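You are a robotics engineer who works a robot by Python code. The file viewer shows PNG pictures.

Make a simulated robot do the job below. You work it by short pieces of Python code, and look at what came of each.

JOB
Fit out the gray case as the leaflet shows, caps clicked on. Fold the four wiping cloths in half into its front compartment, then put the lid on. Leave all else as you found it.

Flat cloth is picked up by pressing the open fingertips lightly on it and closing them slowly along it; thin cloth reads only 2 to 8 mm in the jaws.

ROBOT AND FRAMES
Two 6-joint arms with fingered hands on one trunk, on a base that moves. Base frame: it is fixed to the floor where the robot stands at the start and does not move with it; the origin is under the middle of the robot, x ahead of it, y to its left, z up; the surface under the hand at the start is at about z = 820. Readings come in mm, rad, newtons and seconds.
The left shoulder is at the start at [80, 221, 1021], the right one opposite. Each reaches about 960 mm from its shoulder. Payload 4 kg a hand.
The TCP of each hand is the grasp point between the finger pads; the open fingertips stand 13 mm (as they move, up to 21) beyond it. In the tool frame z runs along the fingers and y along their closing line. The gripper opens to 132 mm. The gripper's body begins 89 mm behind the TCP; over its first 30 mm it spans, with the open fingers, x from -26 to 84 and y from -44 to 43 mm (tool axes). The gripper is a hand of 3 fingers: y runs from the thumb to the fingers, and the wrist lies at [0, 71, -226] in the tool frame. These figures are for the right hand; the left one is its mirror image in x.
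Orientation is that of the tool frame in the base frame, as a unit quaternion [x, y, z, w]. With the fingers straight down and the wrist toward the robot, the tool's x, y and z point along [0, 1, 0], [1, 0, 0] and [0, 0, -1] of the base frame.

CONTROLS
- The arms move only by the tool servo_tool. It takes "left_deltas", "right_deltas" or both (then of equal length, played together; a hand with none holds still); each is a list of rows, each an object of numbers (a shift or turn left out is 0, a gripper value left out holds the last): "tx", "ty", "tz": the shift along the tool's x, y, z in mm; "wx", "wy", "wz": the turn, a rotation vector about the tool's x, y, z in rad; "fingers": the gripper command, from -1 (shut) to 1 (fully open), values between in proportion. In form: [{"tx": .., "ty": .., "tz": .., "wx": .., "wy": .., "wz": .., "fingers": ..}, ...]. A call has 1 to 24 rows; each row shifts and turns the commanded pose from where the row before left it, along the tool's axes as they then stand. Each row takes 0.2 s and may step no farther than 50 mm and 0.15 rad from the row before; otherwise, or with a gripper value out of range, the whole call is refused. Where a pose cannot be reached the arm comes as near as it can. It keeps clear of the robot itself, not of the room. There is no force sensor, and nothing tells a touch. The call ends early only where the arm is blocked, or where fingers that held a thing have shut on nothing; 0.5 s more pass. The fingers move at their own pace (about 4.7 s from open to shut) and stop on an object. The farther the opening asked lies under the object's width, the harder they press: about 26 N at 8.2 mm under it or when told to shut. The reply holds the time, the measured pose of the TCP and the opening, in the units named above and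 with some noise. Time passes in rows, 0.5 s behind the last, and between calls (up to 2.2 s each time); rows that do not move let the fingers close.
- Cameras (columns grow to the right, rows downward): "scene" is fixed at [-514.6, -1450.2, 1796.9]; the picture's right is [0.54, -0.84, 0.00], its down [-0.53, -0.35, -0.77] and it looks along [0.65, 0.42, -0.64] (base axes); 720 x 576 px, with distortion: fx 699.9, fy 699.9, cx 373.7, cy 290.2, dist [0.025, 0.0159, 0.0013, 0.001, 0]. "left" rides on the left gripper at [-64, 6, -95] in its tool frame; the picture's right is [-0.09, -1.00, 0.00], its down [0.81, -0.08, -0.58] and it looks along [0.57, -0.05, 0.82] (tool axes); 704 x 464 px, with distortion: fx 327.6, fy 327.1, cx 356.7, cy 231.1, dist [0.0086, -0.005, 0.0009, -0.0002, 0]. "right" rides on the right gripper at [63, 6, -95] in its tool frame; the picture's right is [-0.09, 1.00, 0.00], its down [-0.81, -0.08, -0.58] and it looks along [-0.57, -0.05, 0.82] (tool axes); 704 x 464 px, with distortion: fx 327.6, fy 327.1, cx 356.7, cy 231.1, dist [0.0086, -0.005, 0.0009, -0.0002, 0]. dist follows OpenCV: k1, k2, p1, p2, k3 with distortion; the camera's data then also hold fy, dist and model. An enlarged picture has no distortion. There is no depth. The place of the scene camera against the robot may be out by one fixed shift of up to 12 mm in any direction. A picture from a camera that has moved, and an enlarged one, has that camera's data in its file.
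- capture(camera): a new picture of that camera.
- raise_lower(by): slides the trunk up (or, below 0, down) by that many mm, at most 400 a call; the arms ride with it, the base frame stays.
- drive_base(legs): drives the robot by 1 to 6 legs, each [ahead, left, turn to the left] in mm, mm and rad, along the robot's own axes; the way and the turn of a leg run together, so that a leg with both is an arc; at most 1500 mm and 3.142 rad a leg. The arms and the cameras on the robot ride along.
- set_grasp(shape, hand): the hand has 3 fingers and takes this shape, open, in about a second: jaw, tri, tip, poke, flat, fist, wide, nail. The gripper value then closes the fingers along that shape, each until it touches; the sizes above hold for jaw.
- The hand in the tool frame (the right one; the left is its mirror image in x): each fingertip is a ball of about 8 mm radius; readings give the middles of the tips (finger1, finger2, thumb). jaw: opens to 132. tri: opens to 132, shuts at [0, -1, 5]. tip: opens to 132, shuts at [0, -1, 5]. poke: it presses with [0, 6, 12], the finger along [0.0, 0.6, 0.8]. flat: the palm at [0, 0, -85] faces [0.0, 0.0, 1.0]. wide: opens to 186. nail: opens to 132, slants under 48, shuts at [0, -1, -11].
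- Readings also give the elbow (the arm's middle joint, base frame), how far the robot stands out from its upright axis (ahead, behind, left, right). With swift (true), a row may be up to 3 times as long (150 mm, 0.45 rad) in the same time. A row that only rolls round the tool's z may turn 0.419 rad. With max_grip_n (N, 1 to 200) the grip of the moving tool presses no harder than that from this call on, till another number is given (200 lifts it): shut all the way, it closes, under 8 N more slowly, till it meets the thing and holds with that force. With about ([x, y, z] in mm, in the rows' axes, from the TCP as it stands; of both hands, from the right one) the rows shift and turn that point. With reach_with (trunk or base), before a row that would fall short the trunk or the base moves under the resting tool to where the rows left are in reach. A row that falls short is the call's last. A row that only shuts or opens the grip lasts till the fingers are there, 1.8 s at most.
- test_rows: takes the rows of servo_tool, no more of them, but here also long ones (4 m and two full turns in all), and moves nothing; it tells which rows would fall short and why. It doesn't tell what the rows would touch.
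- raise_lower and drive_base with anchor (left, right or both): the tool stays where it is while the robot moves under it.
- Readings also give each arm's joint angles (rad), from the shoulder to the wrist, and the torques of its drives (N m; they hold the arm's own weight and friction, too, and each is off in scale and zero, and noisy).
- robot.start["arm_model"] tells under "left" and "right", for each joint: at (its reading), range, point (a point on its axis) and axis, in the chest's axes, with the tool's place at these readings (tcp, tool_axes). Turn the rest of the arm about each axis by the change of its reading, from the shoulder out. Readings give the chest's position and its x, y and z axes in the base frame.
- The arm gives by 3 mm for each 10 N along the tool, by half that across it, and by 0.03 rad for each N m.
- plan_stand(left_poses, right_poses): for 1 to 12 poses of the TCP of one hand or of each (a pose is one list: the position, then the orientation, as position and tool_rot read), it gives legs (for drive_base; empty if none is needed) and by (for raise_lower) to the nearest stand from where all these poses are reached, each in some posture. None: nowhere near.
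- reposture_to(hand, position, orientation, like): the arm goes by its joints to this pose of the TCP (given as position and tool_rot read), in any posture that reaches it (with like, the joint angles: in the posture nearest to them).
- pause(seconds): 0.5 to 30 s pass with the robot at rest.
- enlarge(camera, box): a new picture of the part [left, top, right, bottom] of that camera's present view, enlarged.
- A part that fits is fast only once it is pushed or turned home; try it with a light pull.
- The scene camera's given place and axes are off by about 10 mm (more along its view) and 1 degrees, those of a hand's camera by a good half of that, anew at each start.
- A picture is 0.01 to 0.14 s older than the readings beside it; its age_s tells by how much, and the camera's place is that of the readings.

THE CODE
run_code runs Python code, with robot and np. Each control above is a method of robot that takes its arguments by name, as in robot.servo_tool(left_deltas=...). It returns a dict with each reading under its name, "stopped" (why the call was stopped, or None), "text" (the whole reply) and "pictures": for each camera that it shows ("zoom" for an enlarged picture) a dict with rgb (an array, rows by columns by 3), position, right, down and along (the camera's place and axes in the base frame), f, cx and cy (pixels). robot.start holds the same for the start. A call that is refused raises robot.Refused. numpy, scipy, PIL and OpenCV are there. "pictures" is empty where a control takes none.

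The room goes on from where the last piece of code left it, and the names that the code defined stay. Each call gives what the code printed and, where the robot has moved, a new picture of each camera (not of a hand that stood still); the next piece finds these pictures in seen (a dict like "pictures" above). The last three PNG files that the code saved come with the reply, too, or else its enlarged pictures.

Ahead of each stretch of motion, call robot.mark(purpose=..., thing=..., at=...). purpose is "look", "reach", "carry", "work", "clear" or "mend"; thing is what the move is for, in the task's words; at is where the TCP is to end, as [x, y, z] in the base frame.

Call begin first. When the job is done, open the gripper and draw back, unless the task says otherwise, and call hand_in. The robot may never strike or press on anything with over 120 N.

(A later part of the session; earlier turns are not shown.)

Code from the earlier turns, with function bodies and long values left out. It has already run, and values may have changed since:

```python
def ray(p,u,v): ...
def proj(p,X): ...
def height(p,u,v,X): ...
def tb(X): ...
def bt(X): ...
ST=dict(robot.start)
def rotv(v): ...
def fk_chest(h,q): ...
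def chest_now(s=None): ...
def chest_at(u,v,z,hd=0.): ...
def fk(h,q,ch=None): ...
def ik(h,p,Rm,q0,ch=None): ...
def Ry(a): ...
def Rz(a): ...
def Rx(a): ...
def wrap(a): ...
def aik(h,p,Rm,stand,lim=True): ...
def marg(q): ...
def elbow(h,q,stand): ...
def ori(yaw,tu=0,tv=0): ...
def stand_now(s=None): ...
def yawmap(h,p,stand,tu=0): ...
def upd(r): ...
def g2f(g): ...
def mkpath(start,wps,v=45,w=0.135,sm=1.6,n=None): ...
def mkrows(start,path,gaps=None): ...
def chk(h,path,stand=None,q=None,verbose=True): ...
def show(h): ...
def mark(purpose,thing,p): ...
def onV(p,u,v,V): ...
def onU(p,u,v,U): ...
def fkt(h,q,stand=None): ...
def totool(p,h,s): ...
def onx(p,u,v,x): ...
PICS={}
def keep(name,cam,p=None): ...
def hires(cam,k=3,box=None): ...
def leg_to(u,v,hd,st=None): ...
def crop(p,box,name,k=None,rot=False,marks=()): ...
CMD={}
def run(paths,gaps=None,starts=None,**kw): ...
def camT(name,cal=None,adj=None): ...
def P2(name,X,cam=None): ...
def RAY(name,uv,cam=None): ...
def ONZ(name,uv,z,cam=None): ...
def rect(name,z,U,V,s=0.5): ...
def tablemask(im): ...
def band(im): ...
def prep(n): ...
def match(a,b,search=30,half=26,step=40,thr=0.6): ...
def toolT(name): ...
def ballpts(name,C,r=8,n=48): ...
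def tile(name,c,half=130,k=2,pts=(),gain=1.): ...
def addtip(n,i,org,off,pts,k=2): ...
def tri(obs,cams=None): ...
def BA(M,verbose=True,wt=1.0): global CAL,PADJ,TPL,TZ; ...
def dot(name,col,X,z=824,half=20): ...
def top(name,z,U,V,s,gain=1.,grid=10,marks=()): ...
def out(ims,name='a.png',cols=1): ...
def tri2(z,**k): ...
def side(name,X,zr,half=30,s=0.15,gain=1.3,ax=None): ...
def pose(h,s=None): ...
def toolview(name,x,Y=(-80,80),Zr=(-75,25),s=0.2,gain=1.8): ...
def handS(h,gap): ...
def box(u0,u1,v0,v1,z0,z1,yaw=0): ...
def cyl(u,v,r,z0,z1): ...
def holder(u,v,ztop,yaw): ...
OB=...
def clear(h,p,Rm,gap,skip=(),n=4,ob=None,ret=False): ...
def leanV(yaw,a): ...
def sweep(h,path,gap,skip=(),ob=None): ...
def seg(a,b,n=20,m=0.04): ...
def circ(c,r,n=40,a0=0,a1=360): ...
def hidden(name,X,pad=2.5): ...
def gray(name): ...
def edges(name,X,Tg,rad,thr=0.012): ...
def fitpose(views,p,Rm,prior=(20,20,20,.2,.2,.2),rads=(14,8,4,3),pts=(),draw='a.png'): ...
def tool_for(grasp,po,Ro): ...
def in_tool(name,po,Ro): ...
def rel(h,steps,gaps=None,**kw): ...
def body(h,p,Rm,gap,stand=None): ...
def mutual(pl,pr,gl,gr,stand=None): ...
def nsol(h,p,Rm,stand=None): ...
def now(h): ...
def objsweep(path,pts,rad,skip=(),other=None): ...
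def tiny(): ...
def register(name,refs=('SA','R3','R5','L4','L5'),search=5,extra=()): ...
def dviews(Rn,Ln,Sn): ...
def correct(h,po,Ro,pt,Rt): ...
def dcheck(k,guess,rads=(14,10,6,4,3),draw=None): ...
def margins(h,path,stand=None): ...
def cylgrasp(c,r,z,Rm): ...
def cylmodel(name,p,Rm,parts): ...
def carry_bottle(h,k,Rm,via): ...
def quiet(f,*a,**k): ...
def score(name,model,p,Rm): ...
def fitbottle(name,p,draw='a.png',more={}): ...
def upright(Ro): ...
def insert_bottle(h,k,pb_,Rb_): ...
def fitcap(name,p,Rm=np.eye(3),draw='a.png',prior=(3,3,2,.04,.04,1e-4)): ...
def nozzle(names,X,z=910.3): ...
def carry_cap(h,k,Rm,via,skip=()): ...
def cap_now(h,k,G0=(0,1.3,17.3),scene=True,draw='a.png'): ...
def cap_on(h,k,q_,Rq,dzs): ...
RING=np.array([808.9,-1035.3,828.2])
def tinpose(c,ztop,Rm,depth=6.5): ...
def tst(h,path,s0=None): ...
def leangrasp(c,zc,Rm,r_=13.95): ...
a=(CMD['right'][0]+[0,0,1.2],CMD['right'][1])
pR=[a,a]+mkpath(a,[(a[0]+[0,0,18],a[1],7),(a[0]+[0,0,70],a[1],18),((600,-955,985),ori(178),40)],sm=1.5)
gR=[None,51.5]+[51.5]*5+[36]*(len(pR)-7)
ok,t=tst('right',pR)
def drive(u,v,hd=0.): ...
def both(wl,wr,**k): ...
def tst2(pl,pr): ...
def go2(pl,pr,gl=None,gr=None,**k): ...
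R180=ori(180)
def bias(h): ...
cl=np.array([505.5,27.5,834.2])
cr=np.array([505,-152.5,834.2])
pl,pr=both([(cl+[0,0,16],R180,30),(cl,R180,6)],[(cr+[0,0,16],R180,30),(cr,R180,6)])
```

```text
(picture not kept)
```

```python
pl=[(cl+[0,0,-0.9],R180)]*7; pr=[(cr+[0,0,-0.4],R180)]*7
mark('work','pinch up the blue cloth along its midline',cr)
r=go2(pl,pr,[None,31,26,21,16,0,0]); print(ST['left_fingertips'],ST['right_fingertips'])
keep('S46','scene',hires('scene',5,(120,150,280,260))); crop(PICS['S46']['pic'],(0,0,800,550),'a.png',1)
```

```text
left p [505.5  28.8 834.1] yaw 179.89 z [ 0.    -0.003 -1.   ] gap 0.0 q [-0.456, -0.234, 0.0, 2.039, -0.298, -1.169, -2.677]
   err [-0.   1.3  0.8] [-0.16 -0.03 -0.11] t 204.8
right p [ 504.6 -150.9  834.5] yaw -179.79 z [ 0.001  0.002 -1.   ] gap 0.0 q [-0.469, -0.236, 0.0, 2.042, -0.326, -1.182, -2.634]
   err [-0.4  1.6  0.7] [ 0.09 -0.07  0.21] t 204.8
[[-11.8, -0.3, 3.5], [11.7, -1.5, 4.0], [-0.1, 0.5, 2.6]] [[10.9, 1.6, 4.2], [-12.4, -0.1, 3.7], [0.1, 1.1, 1.9]]
at 205 s; pictures: scene, right, left, a.png
```

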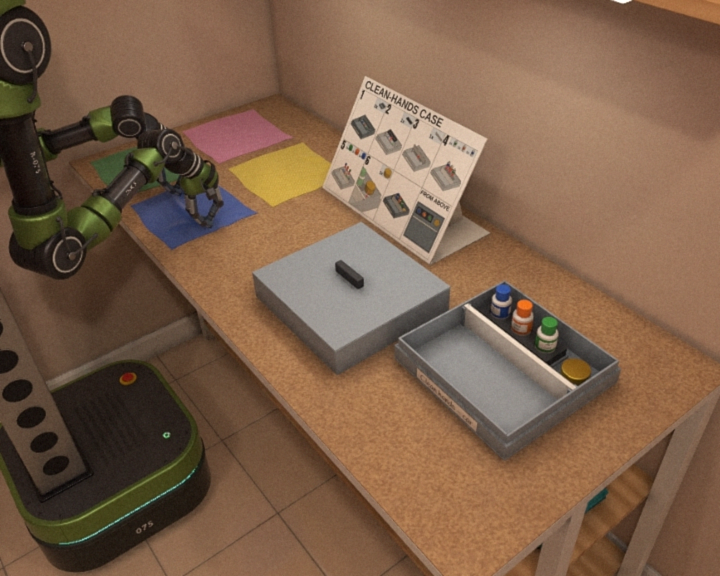

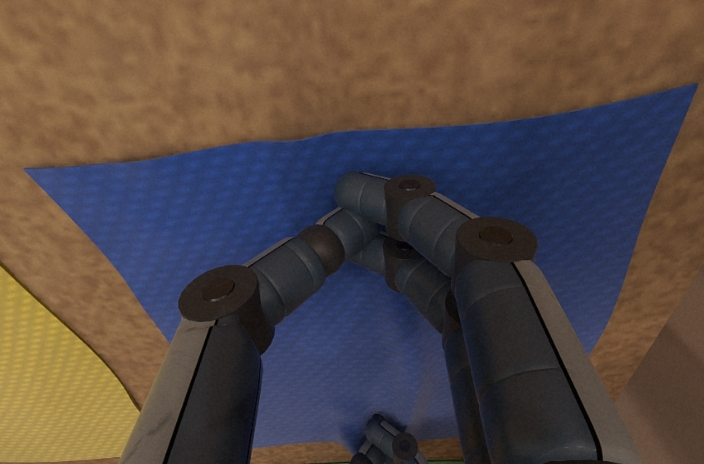

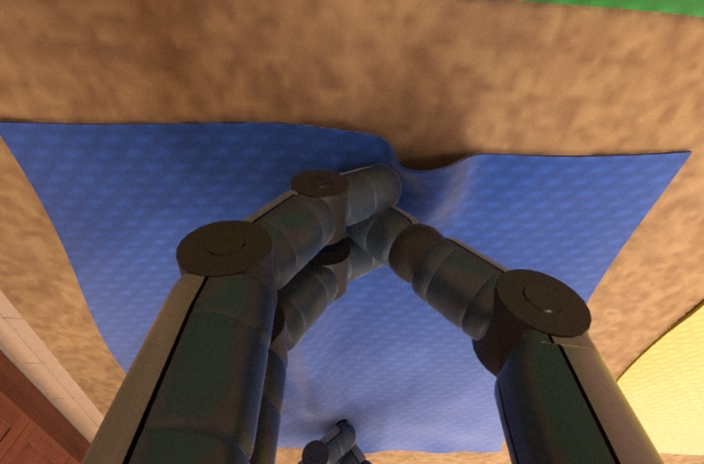

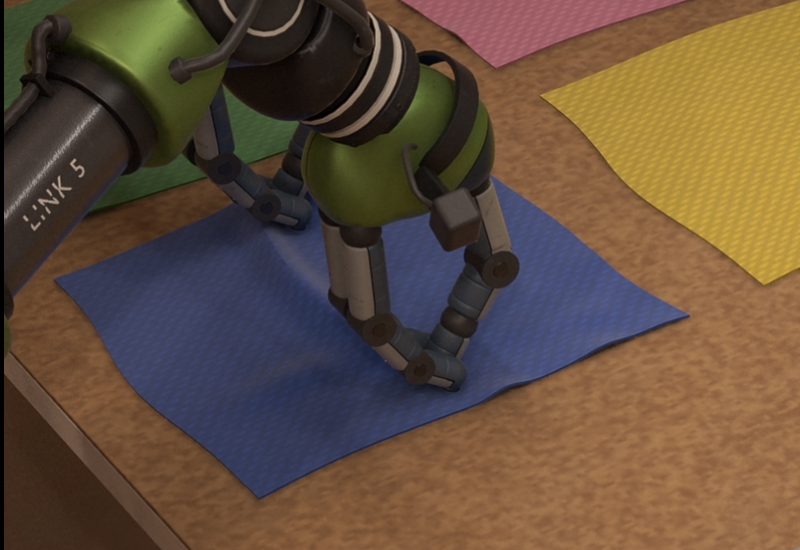

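```python
pl=[(cl+[0,0,dz],R180) for dz in (3,8,12,14,14)]; pr=[(cr+[0,0,dz],R180) for dz in (3,8,12,14,14)]
mark('mend','blue cloth, pinched anew',cr)
r=go2(pl,pr,[None,80,80,80,80]); print(ST['left_fingertips'],ST['right_fingertips'])
keep('S47','scene',hires('scene',5,(120,150,280,260))); keep('L47','left',hires('left',2)); keep('R47','right',hires('right',2))
out([top(n,822,(360,660),(-210,90),0.6,1.4,20) for n in ('S47','L47','R47')],'a.png',3)
```

```text
left p [506.4  28.7 848.5] yaw 179.89 z [ 0.    -0.003 -1.   ] gap 79.6 q [-0.454, -0.227, 0.0, 2.075, -0.293, -1.211, -2.691]
   err [0.9 1.2 0.3] [-0.16 -0.03 -0.11] t 206.3
right p [ 504.5 -150.6  848.2] yaw -179.79 z [ 0.001  0.002 -1.   ] gap 79.9 q [-0.471, -0.23, 0.0, 2.077, -0.323, -1.222, -2.646]
   err [-0.5  1.9  0. ] [ 0.09 -0.07  0.21] t 206.3
[[-12.1, 47.8, 5.1], [12.1, 46.8, 3.8], [-0.3, -49.0, 3.7]] [[11.4, 47.7, 5.2], [-12.4, 47.2, 6.3], [0.2, -49.0, 3.5]]
at 206 s; pictures: scene, right, left, a.png
```

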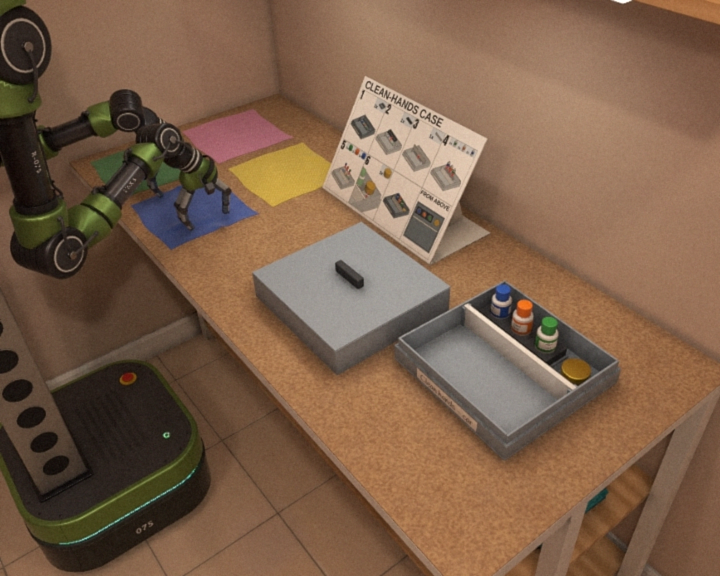

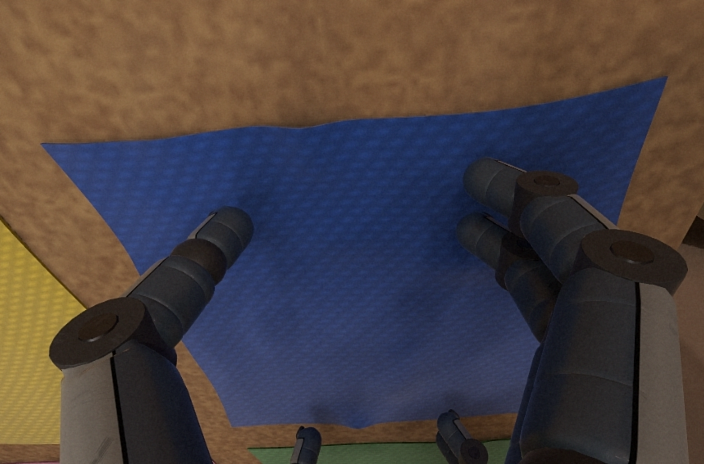

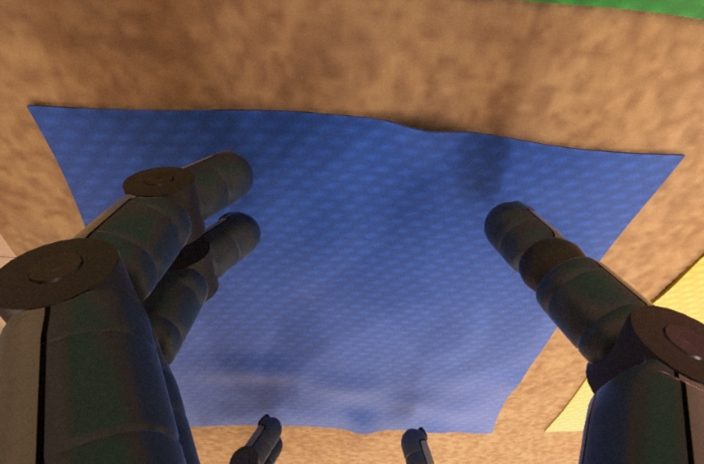

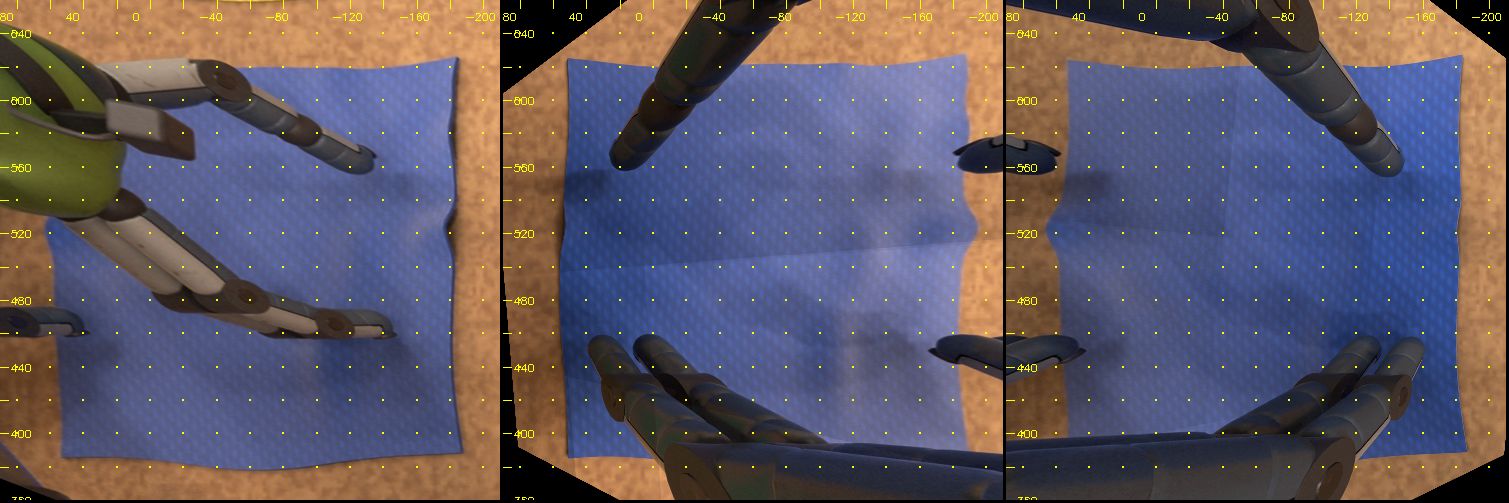

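```python
cl=np.array([503.5,26.5,832.0]); cr=np.array([505,-153.5,832.5])
zs=[8,3,0,0,0,0,0,0,0]; gs=[None,None,None,None,74,68,62,56,50]
pl=[(cl+[0,0,dz],R180) for dz in zs]; pr=[(cr+[0,0,dz],R180) for dz in zs]
r=go2(pl,pr,gs,max_grip_n=15); print(ST['left_fingertips'],ST['right_fingertips'],ST['left_joint torques'],ST['right_joint torques'])
keep('S48','scene',hires('scene',5,(120,150,280,260))); crop(PICS['S48']['pic'],(0,0,800,550),'a.png',1)
```

```text
left p [503.9  27.4 835.1] yaw 179.89 z [ 0.002 -0.001 -1.   ] gap 53.9 q [-0.463, -0.237, 0.0, 2.042, -0.304, -1.171, -2.67]
   err [0.4 0.9 3.1] [-0.07 -0.09 -0.11] t 210.6
right p [ 505.5 -151.7  835.4] yaw -179.79 z [ 0.004  0.002 -1.   ] gap 53.3 q [-0.466, -0.234, 0.0, 2.042, -0.325, -1.182, -2.637]
   err [0.5 1.8 2.9] [ 0.12 -0.23  0.21] t 210.6
[[-11.9, 34.1, 4.9], [11.8, 36.2, 4.8], [-0.4, -36.1, 4.3]] [[12.0, 34.0, 5.8], [-12.2, 35.7, 5.3], [0.1, -35.2, 4.0]] [-0.01, 1.36, -0.24, 5.45, 0.08, -0.22, -0.27] [-0.86, 3.43, 1.1, 4.7, 0.15, -0.09, -0.01]
at 211 s; pictures: scene, right, left, a.png
```

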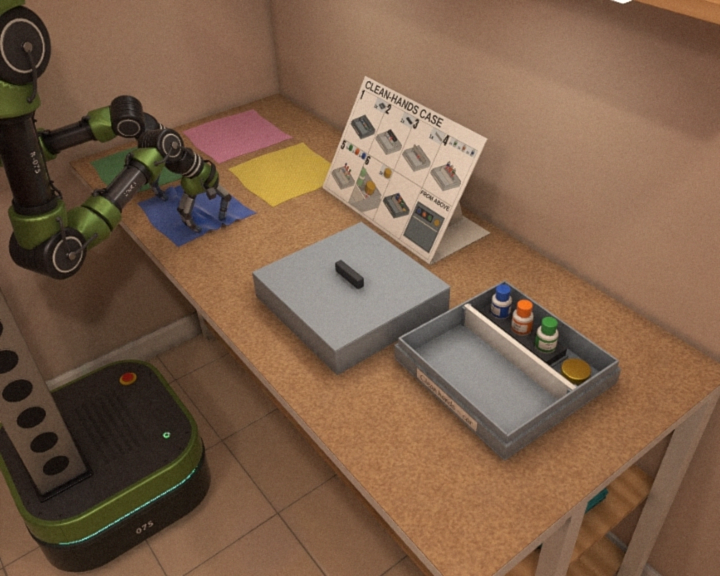

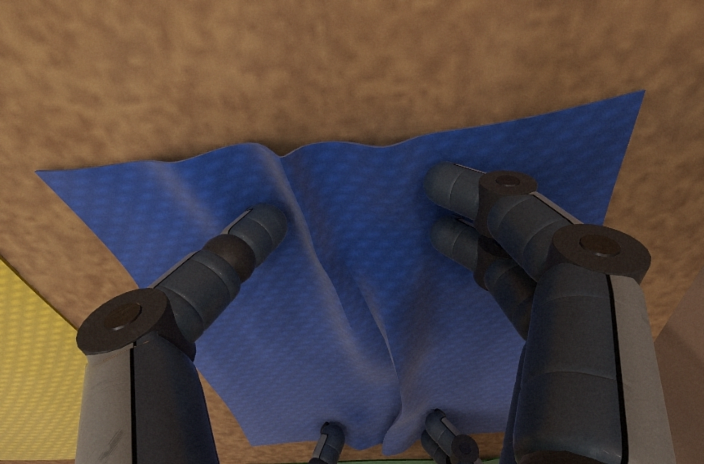

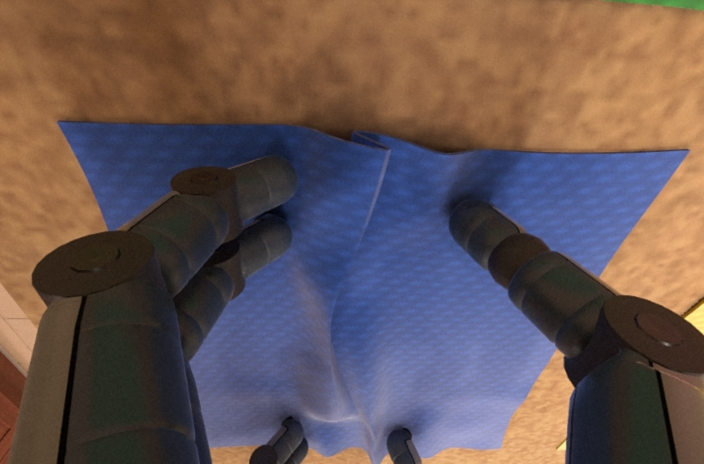

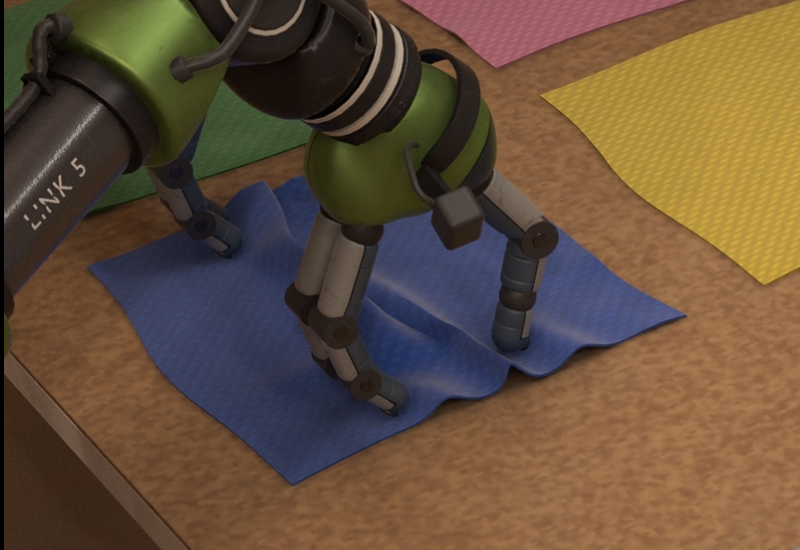

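```python
zs=[0.6,1.2,1.6,1.6,1.6]; gs=[45,40,35,30,25]
pl=[(cl+[0,0,dz],R180) for dz in zs]; pr=[(cr+[0,0,dz],R180) for dz in zs]
r=go2(pl,pr,gs); print(ST['left_fingertips'],ST['right_fingertips'])
keep('S49','scene',hires('scene',5,(120,150,280,260))); crop(PICS['S49']['pic'],(0,0,800,550),'a.png',1)
```

```text
left p [503.4  28.  834.4] yaw 179.89 z [ 0.    -0.003 -1.   ] gap 23.3 q [-0.461, -0.239, 0.0, 2.042, -0.302, -1.171, -2.672]
   err [-0.1  1.5  0.8] [-0.16 -0.03 -0.11] t 212.3
right p [ 504.2 -152.1  834.8] yaw -179.79 z [ 0.001  0.002 -1.   ] gap 20.6 q [-0.468, -0.237, 0.0, 2.044, -0.326, -1.183, -2.635]
   err [-0.8  1.4  0.7] [ 0.09 -0.07  0.21] t 212.3
[[-12.1, 17.4, 3.8], [12.2, 18.9, 3.6], [0.3, -16.7, 3.0]] [[11.9, 15.7, 3.1], [-12.1, 17.4, 3.8], [-0.1, -16.2, 2.9]]
at 212 s; pictures: scene, right, left, a.png
```

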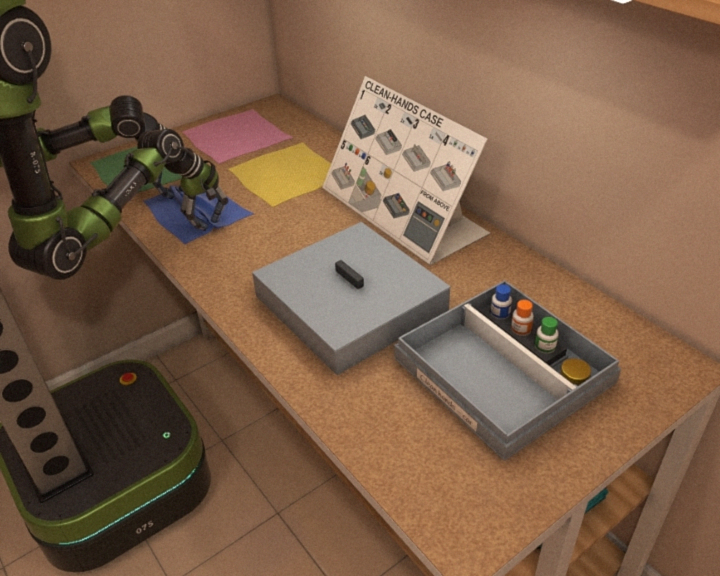

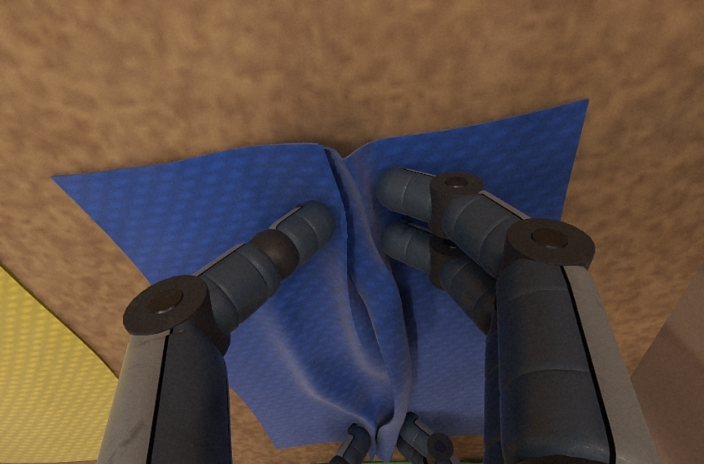

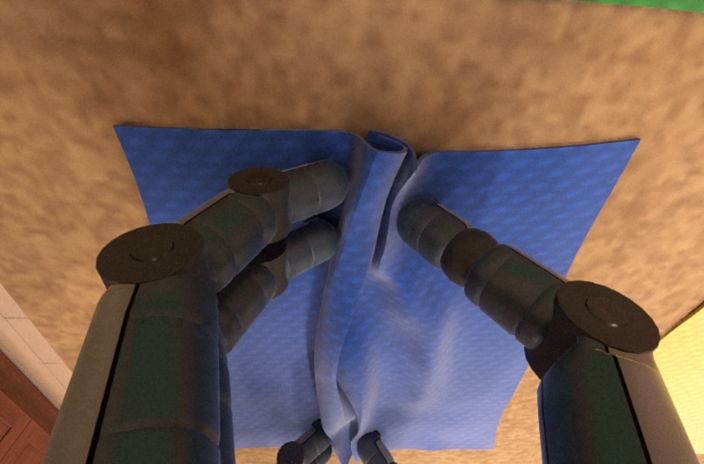

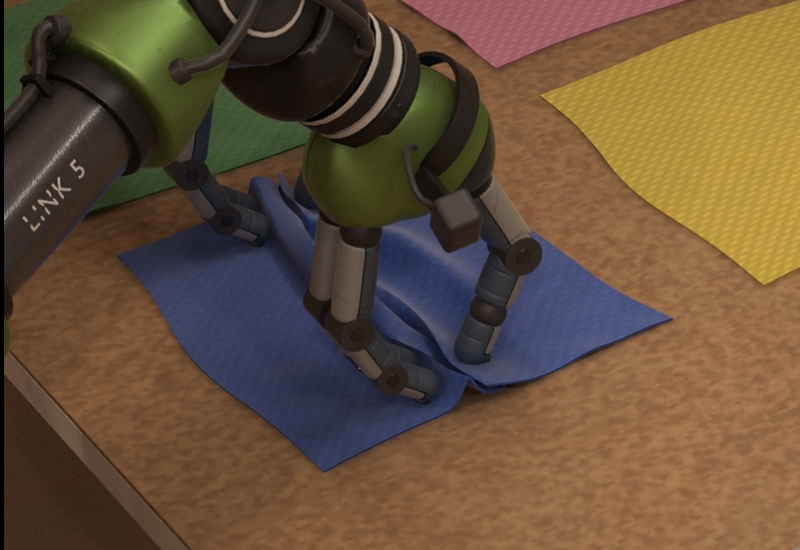

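```python
import inspect
a=robot.capture(camera='left')['pictures']['left']; b=robot.capture(camera='right')['pictures']['right']; c=robot.capture(camera='scene')['pictures']['scene']
out([np.asarray(a['rgb']).astype(np.uint8),np.asarray(b['rgb']).astype(np.uint8)],'a.png',2)
out([np.asarray(c['rgb']).astype(np.uint8)],'b.png',1)
print(list(OB.keys()))
```

```text
['table', 'wF', 'wB', 'wL', 'wR', 'sR', 'sF', 'sL', 'floor', 'holder', 'lid', 'div', 'handle', 'gb', 'gbn', 'ob', 'obn', 'bb', 'bbn', 'tin']
at 212 s; pictures: a.png, b.png
```

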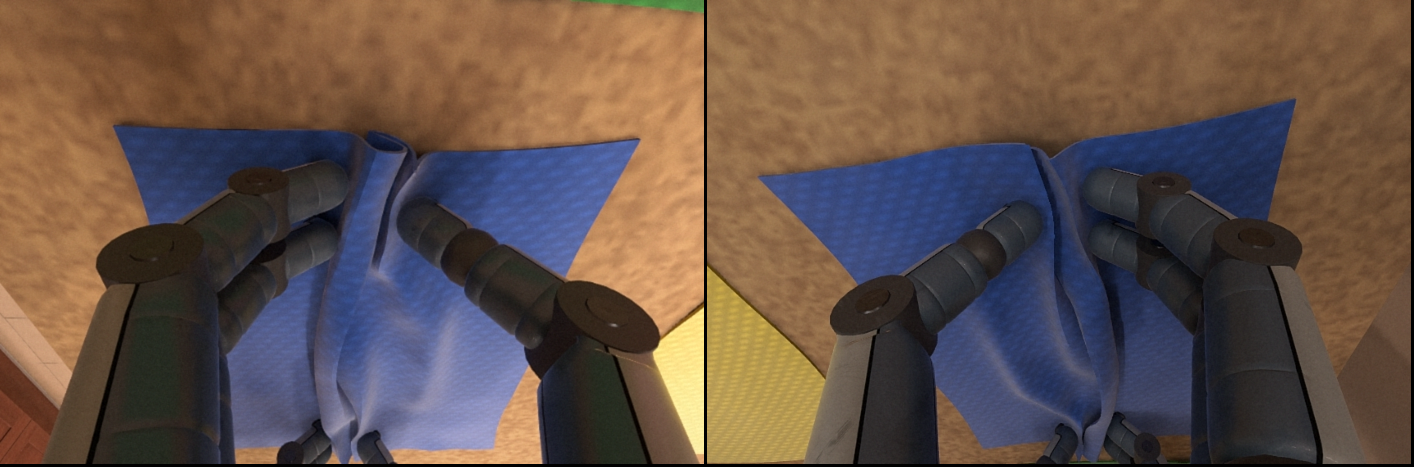

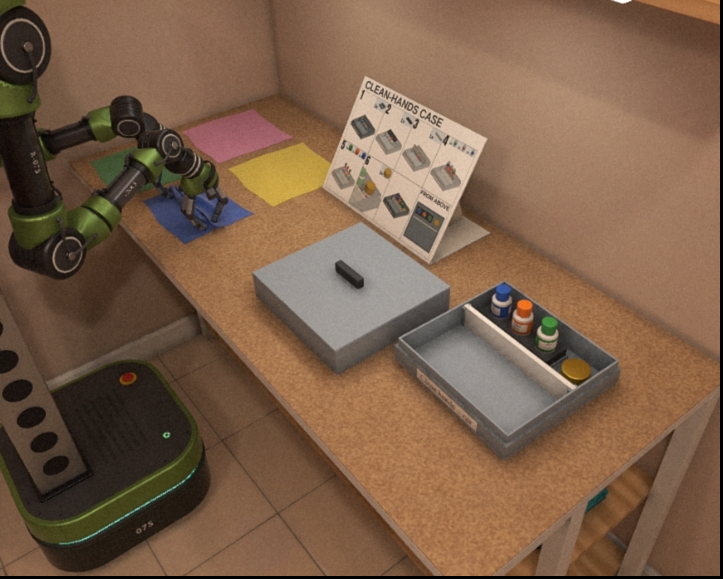

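```python
for h in ('left','right'):
    print(h, ST[h+'_fingertips'], ST[h+'_finger_gap'], pose(h)[0].round(1))
mark('reach','blue wiping cloth',CMD['right'][0])
pl=[CMD['left']]*2; pr=[CMD['right']]*2
r=go2(pl,pr,[0,0],max_grip_n=15)
for h in ('left','right'):
    print(h, ST[h+'_fingertips'], ST[h+'_finger_gap'], pose(h)[0].round(1))
```

```text
left [[-12.1, 17.4, 3.8], [12.2, 18.9, 3.6], [0.3, -16.7, 3.0]] 23.3 [503.4  28.  834.4]
right [[11.9, 15.7, 3.1], [-12.1, 17.4, 3.8], [-0.1, -16.2, 2.9]] 20.6 [ 504.2 -152.1  834.8]
left p [503.5  27.9 834.5] yaw 179.89 z [ 0.    -0.003 -1.   ] gap 12.0 q [-0.461, -0.239, 0.0, 2.044, -0.302, -1.171, -2.67]
   err [-0.   1.4  0.9] [-0.16 -0.03 -0.11] t 213.5
right p [ 504.2 -151.9  834.5] yaw -179.79 z [ 0.001  0.002 -1.   ] gap 10.6 q [-0.468, -0.237, 0.0, 2.042, -0.325, -1.182, -2.635]
   err [-0.8  1.6  0.4] [ 0.09 -0.07  0.21] t 213.5
left [[-13.0, 11.0, 3.9], [12.1, 9.9, 3.0], [0.1, -8.2, 1.7]] 12.0 [503.5  27.9 834.5]
right [[11.7, 7.6, 3.0], [-11.5, 8.9, 3.0], [0.3, -6.8, -0.2]] 10.6 [ 504.2 -151.9  834.5]
at 213 s; pictures: scene, right, left
```

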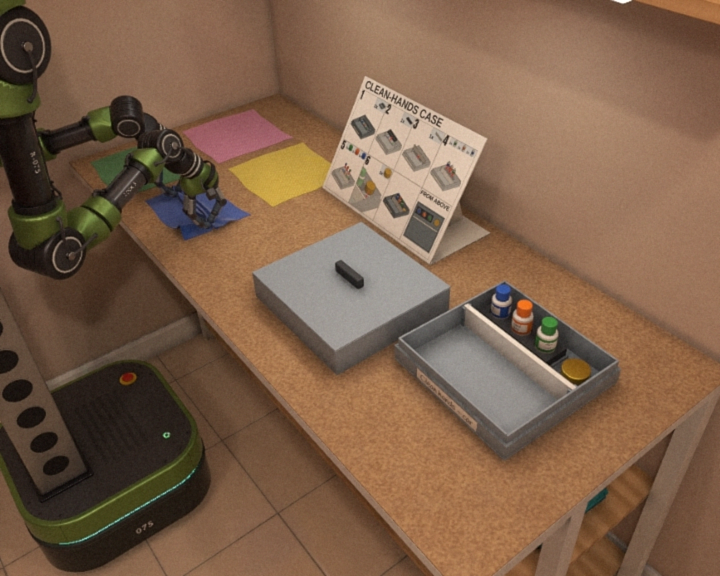

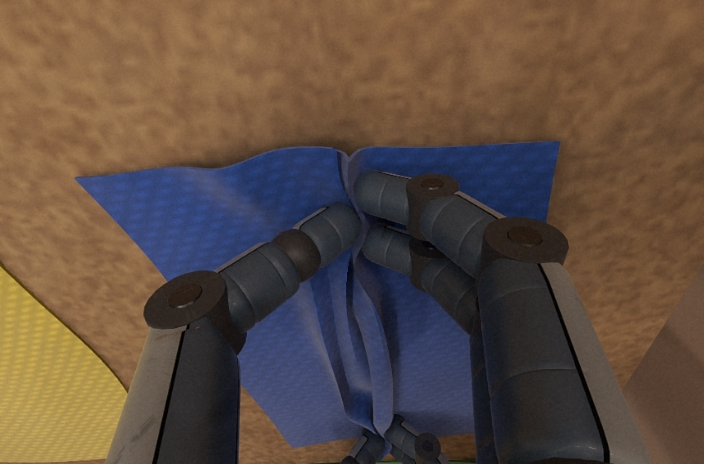

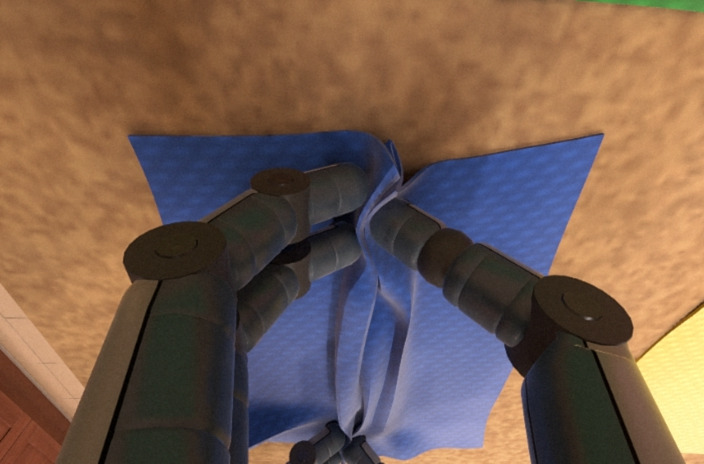

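```python
cl=CMD['left'][0]; cr=CMD['right'][0]
tl=np.array([504,26.5,1000.]); tr=np.array([504,-153.5,1000.])
pl,pr=both([(cl+[0,0,20],R180,10),(tl,R180,24)],[(cr+[0,0,20],R180,10),(tr,R180,24)])
if tst2(pl,pr):
    mark('carry','blue wiping cloth',tr)
    r=go2(pl,pr,None)
for h in ('left','right'):
    print(h, ST[h+'_fingertips'], ST[h+'_finger_gap'], pose(h)[0].round(1))
```

```text
reach ok 0.18 0.17 10
left p [ 503.4   27.3 1000.5] yaw 179.89 z [ 0.    -0.003 -1.   ] gap 10.4 q [-0.463, -0.052, 0.0, 2.396, -0.281, -1.689, -2.824]
   err [-0.6  0.8  0.5] [-0.16 -0.03 -0.11] t 216.1
right p [ 502.9 -152.4  999.6] yaw -179.79 z [ 0.001  0.002 -1.   ] gap 7.7 q [-0.469, -0.059, 0.0, 2.4, -0.304, -1.691, -2.8]
   err [-1.1  1.1 -0.4] [ 0.09 -0.07  0.21] t 216.1
left [[-11.2, 8.5, 4.2], [12.1, 9.9, 3.0], [-0.5, -7.7, 1.0]] 10.4 [ 503.4   27.3 1000.5]
right [[11.9, 6.3, 2.7], [-11.9, 6.6, 3.2], [0.0, -5.7, 1.3]] 7.7 [ 502.9 -152.4  999.6]
at 216 s; pictures: scene, right, left
```

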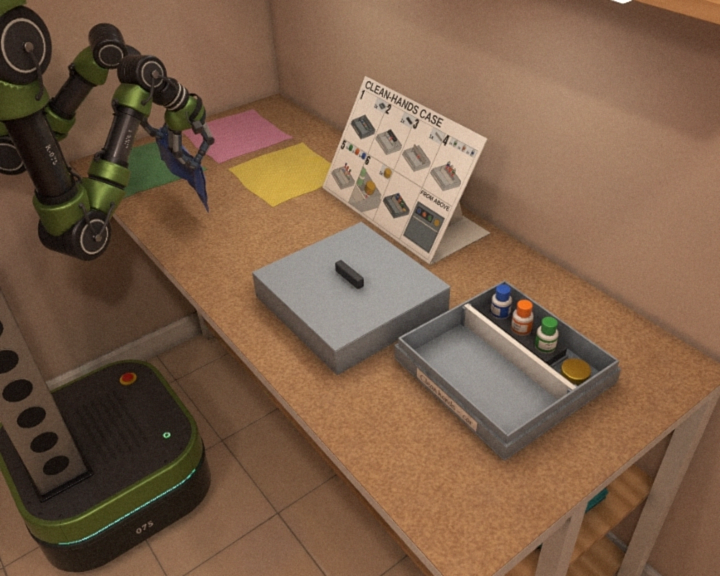

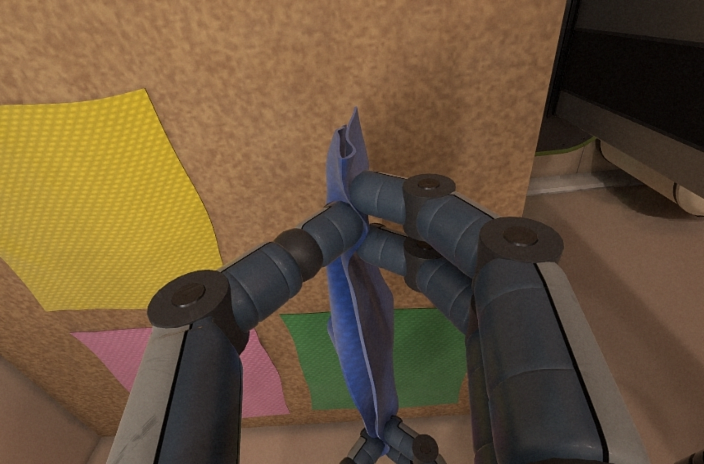

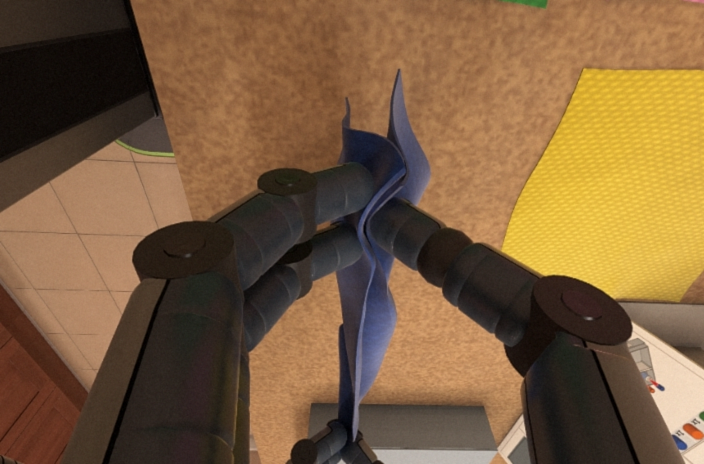

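```python
keep('S50','scene',hires('scene',6,(130,100,250,230)))
keep('L50','left',hires('left',3,(250,30,480,460)))
keep('R50','right',hires('right',3,(250,30,480,460)))
out([np.clip(PICS['S50']['pic']['rgb']*1.5,0,255).astype(np.uint8)],'a.png')
out([np.clip(PICS[n]['pic']['rgb']*1.4,0,255).astype(np.uint8) for n in ('L50','R50')],'b.png',2)
for z in (1000,950,920,900,880):
    print(z,P2('S50',np.array([[503,-183,z],[503,56,z]])).round(0).tolist())
```

```text
1000 [[428.0, 400.0], [169.0, 168.0]]
950 [[451.0, 515.0], [195.0, 276.0]]
920 [[465.0, 581.0], [210.0, 340.0]]
900 [[474.0, 624.0], [220.0, 381.0]]
880 [[483.0, 667.0], [230.0, 422.0]]
at 217 s; pictures: a.png, b.png
```

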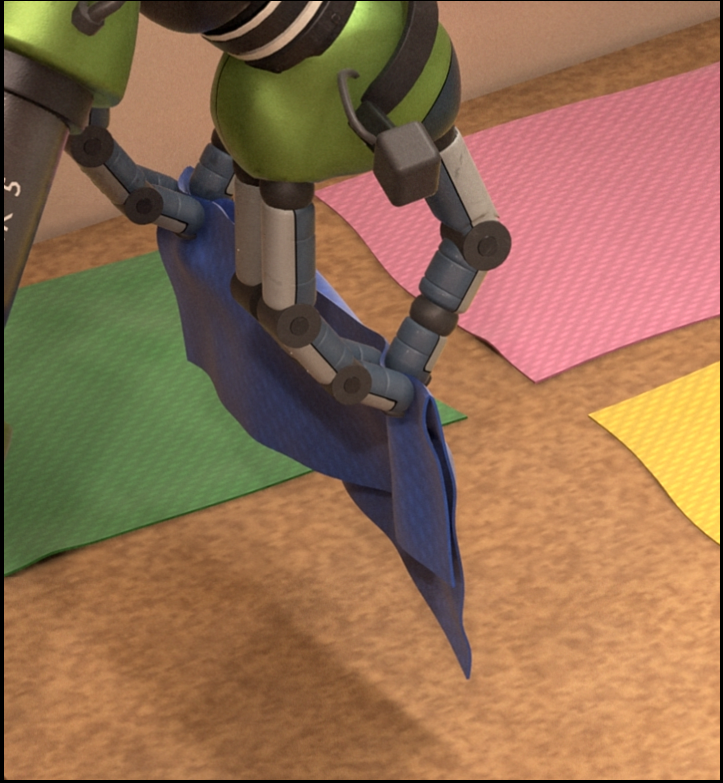

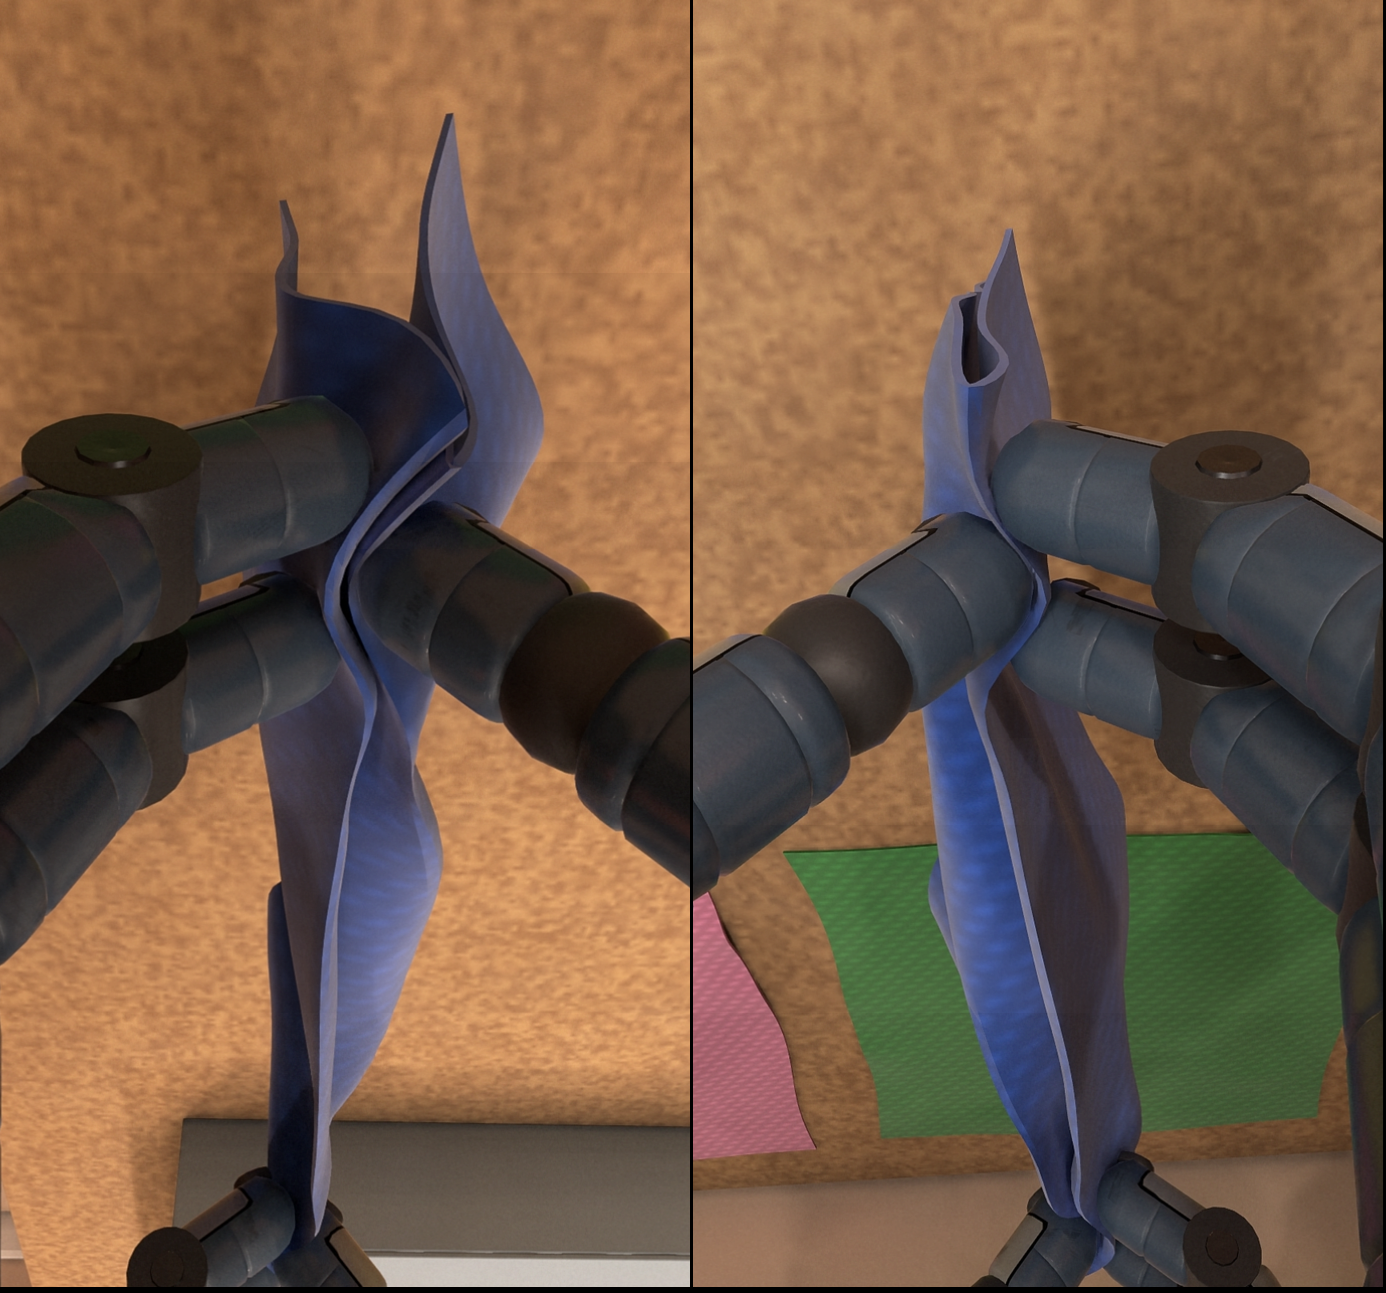

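```python
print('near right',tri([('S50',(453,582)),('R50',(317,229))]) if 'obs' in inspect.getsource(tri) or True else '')
```

```text
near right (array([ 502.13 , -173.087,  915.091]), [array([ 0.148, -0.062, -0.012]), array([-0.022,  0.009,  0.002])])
at 217 s; pictures: none, as the robot has not moved
```

```python
print('far right',tri([('S50',(469,678)),('R50',(285,286))]))
print('near left',tri([('S50',(188,358)),('L50',(283,201))]))
print('far left ray', [ONZ('L50',np.array([451,114.]),z).round(0) for z in (940,920,900,880)])
print('near left ray', [ONZ('L50',np.array([283,201.]),z).round(0) for z in (940,920,900,880)])
def ONU(n,uv,U):
    o,d=RAY(n,uv); return o+d*(U-o[0])/d[0]
for nm,uv in dict(nr=(453,582),fr=(469,678),nl=(188,358),nmid=(258,440),nmid2=(330,476),fmid=(345,485),f2=(420,580),top_r=(428,385)).items():
    print(nm,[ONU('S50',uv,U).round(0).tolist() for U in (495,503,511)])
```

```text
far right (array([ 512.848, -143.667,  850.25 ]), [array([ 1.445, -0.593, -0.092]), array([-0.217,  0.089,  0.014])])
near left (array([490.305,  47.672, 920.052]), [array([ 0.893, -0.244,  0.057]), array([-0.134,  0.037, -0.009])])
far left ray [array([513.,  66., 940.]), array([516.,  63., 920.]), array([519.,  60., 900.]), array([522.,  57., 880.])]
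near left ray [array([491.,  53., 940.]), array([490.,  48., 920.]), array([490.,  43., 900.]), array([490.,  38., 880.])]
nr [[495.0, -192.0, 927.0], [503.0, -170.0, 913.0], [511.0, -149.0, 899.0]]
fr [[495.0, -188.0, 881.0], [503.0, -166.0, 866.0], [511.0, -144.0, 851.0]]
nl [[495.0, 66.0, 910.0], [503.0, 92.0, 895.0], [511.0, 118.0, 881.0]]
nmid [[495.0, -0.0, 901.0], [503.0, 24.0, 886.0], [511.0, 49.0, 872.0]]
nmid2 [[495.0, -79.0, 921.0], [503.0, -56.0, 907.0], [511.0, -32.0, 892.0]]
fmid [[495.0, -95.0, 924.0], [503.0, -71.0, 910.0], [511.0, -48.0, 896.0]]
f2 [[495.0, -156.0, 911.0], [503.0, -134.0, 896.0], [511.0, -112.0, 882.0]]
top_r [[495.0, -208.0, 1021.0], [503.0, -187.0, 1008.0], [511.0, -165.0, 996.0]]
at 217 s; pictures: none, as the robot has not moved
```

```python
print('far right',tri([('S50',(469,678)),('L50',(277,884))]))
print('far left',tri([('L50',(451,114)),('R50',(240,862))]))
for n in ('L50','R50'):
    print(n,[P2(n,np.array(x,float)).round(0).tolist() for x in ([502,-173,915],[490,48,920],[500,-175,872],[518,60,900])])
crop(PICS['L50']['pic'],(200,780,480,1290),'a.png',2); crop(PICS['R50']['pic'],(180,760,480,1290),'b.png',2);crop(PICS['R50']['pic'],(200,200,400,560),'c.png',3)
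```

```text
far right (array([ 501.043, -182.64 ,  878.   ]), [array([ 3.913, -0.696,  1.083]), array([-0.587,  0.104, -0.163])])
far left (array([537.742,  53.204, 865.199]), [array([13.145, -0.791,  2.058]), array([-13.145,   0.791,  -2.058])])
L50 [[277.0, 963.0], [281.0, 198.0], [274.0, 854.0], [445.0, 112.0]]
R50 [[318.0, 229.0], [424.0, 975.0], [326.0, 167.0], [335.0, 949.0]]
at 217 s; pictures: a.png, b.png, c.png
```

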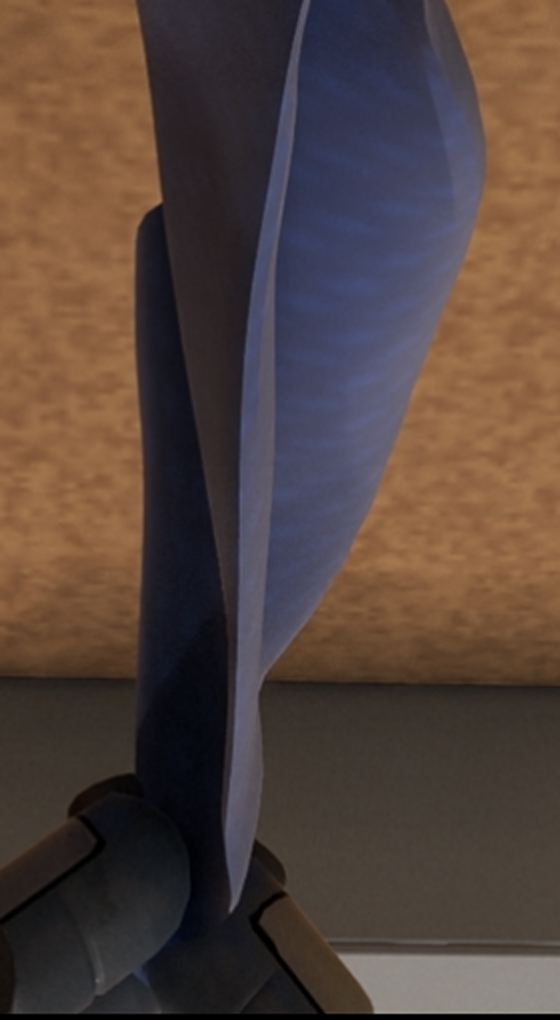

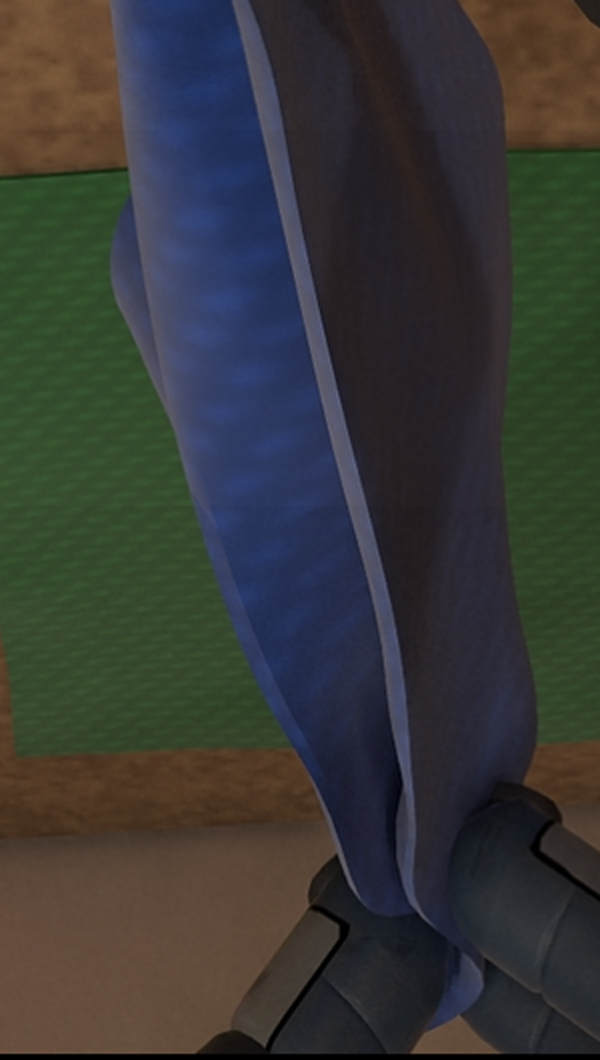

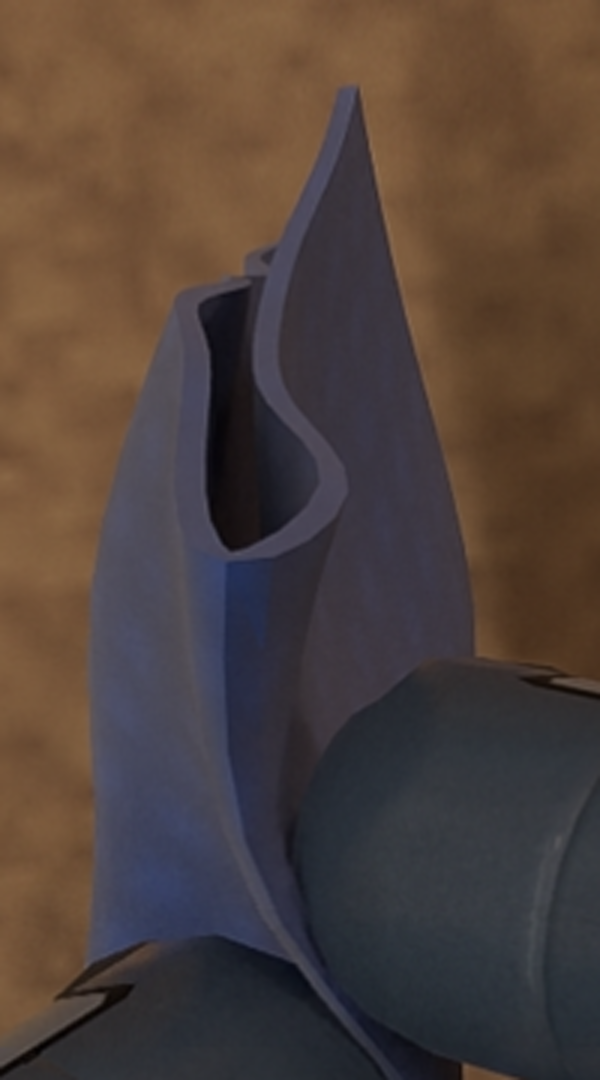

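```python
tl=np.array([556,26.,1042.]); tr=np.array([560,-153.,1068.])
pl,pr=both([(tl,R180,25)],[(tr,R180,25)])
if tst2(pl,pr):
    mark('carry','blue wiping cloth',np.array([615,-1027,1068.]))
    r=go2(pl,pr,None)
    if not r.get('stopped'):
        r=drive(150,-934,0.)
for h in ('left','right'):
    print(h, ST[h+'_finger_gap'], pose(h)[0].round(1),CMD[h][0].round(1))
```

```text
reach ok 0.11 0.1 6
left p [ 556.    27.  1042.2] yaw 179.89 z [ 0.002  0.003 -1.   ] gap 10.4 q [-0.401, 0.147, 0.0, 2.316, -0.253, -1.791, -2.901]
   err [-0.   1.   0.2] [ 0.19 -0.13 -0.11] t 218.5
right p [ 559.4 -151.5 1067.4] yaw -179.79 z [ 0.001  0.002 -1.   ] gap 7.6 q [-0.394, 0.209, 0.0, 2.335, -0.269, -1.874, -2.906]
   err [-0.6  1.5 -0.6] [ 0.09 -0.07  0.21] t 218.5
stand [ 145.821 -943.399 1391.3     -0.015]
left 10.4 [ 608.9 -863.  1042.6] [ 608.9 -863.9 1042.4]
right 7.6 [  607.6 -1041.7  1068. ] [  608.1 -1043.2  1068.6]
at 223 s; pictures: scene, right, left
```

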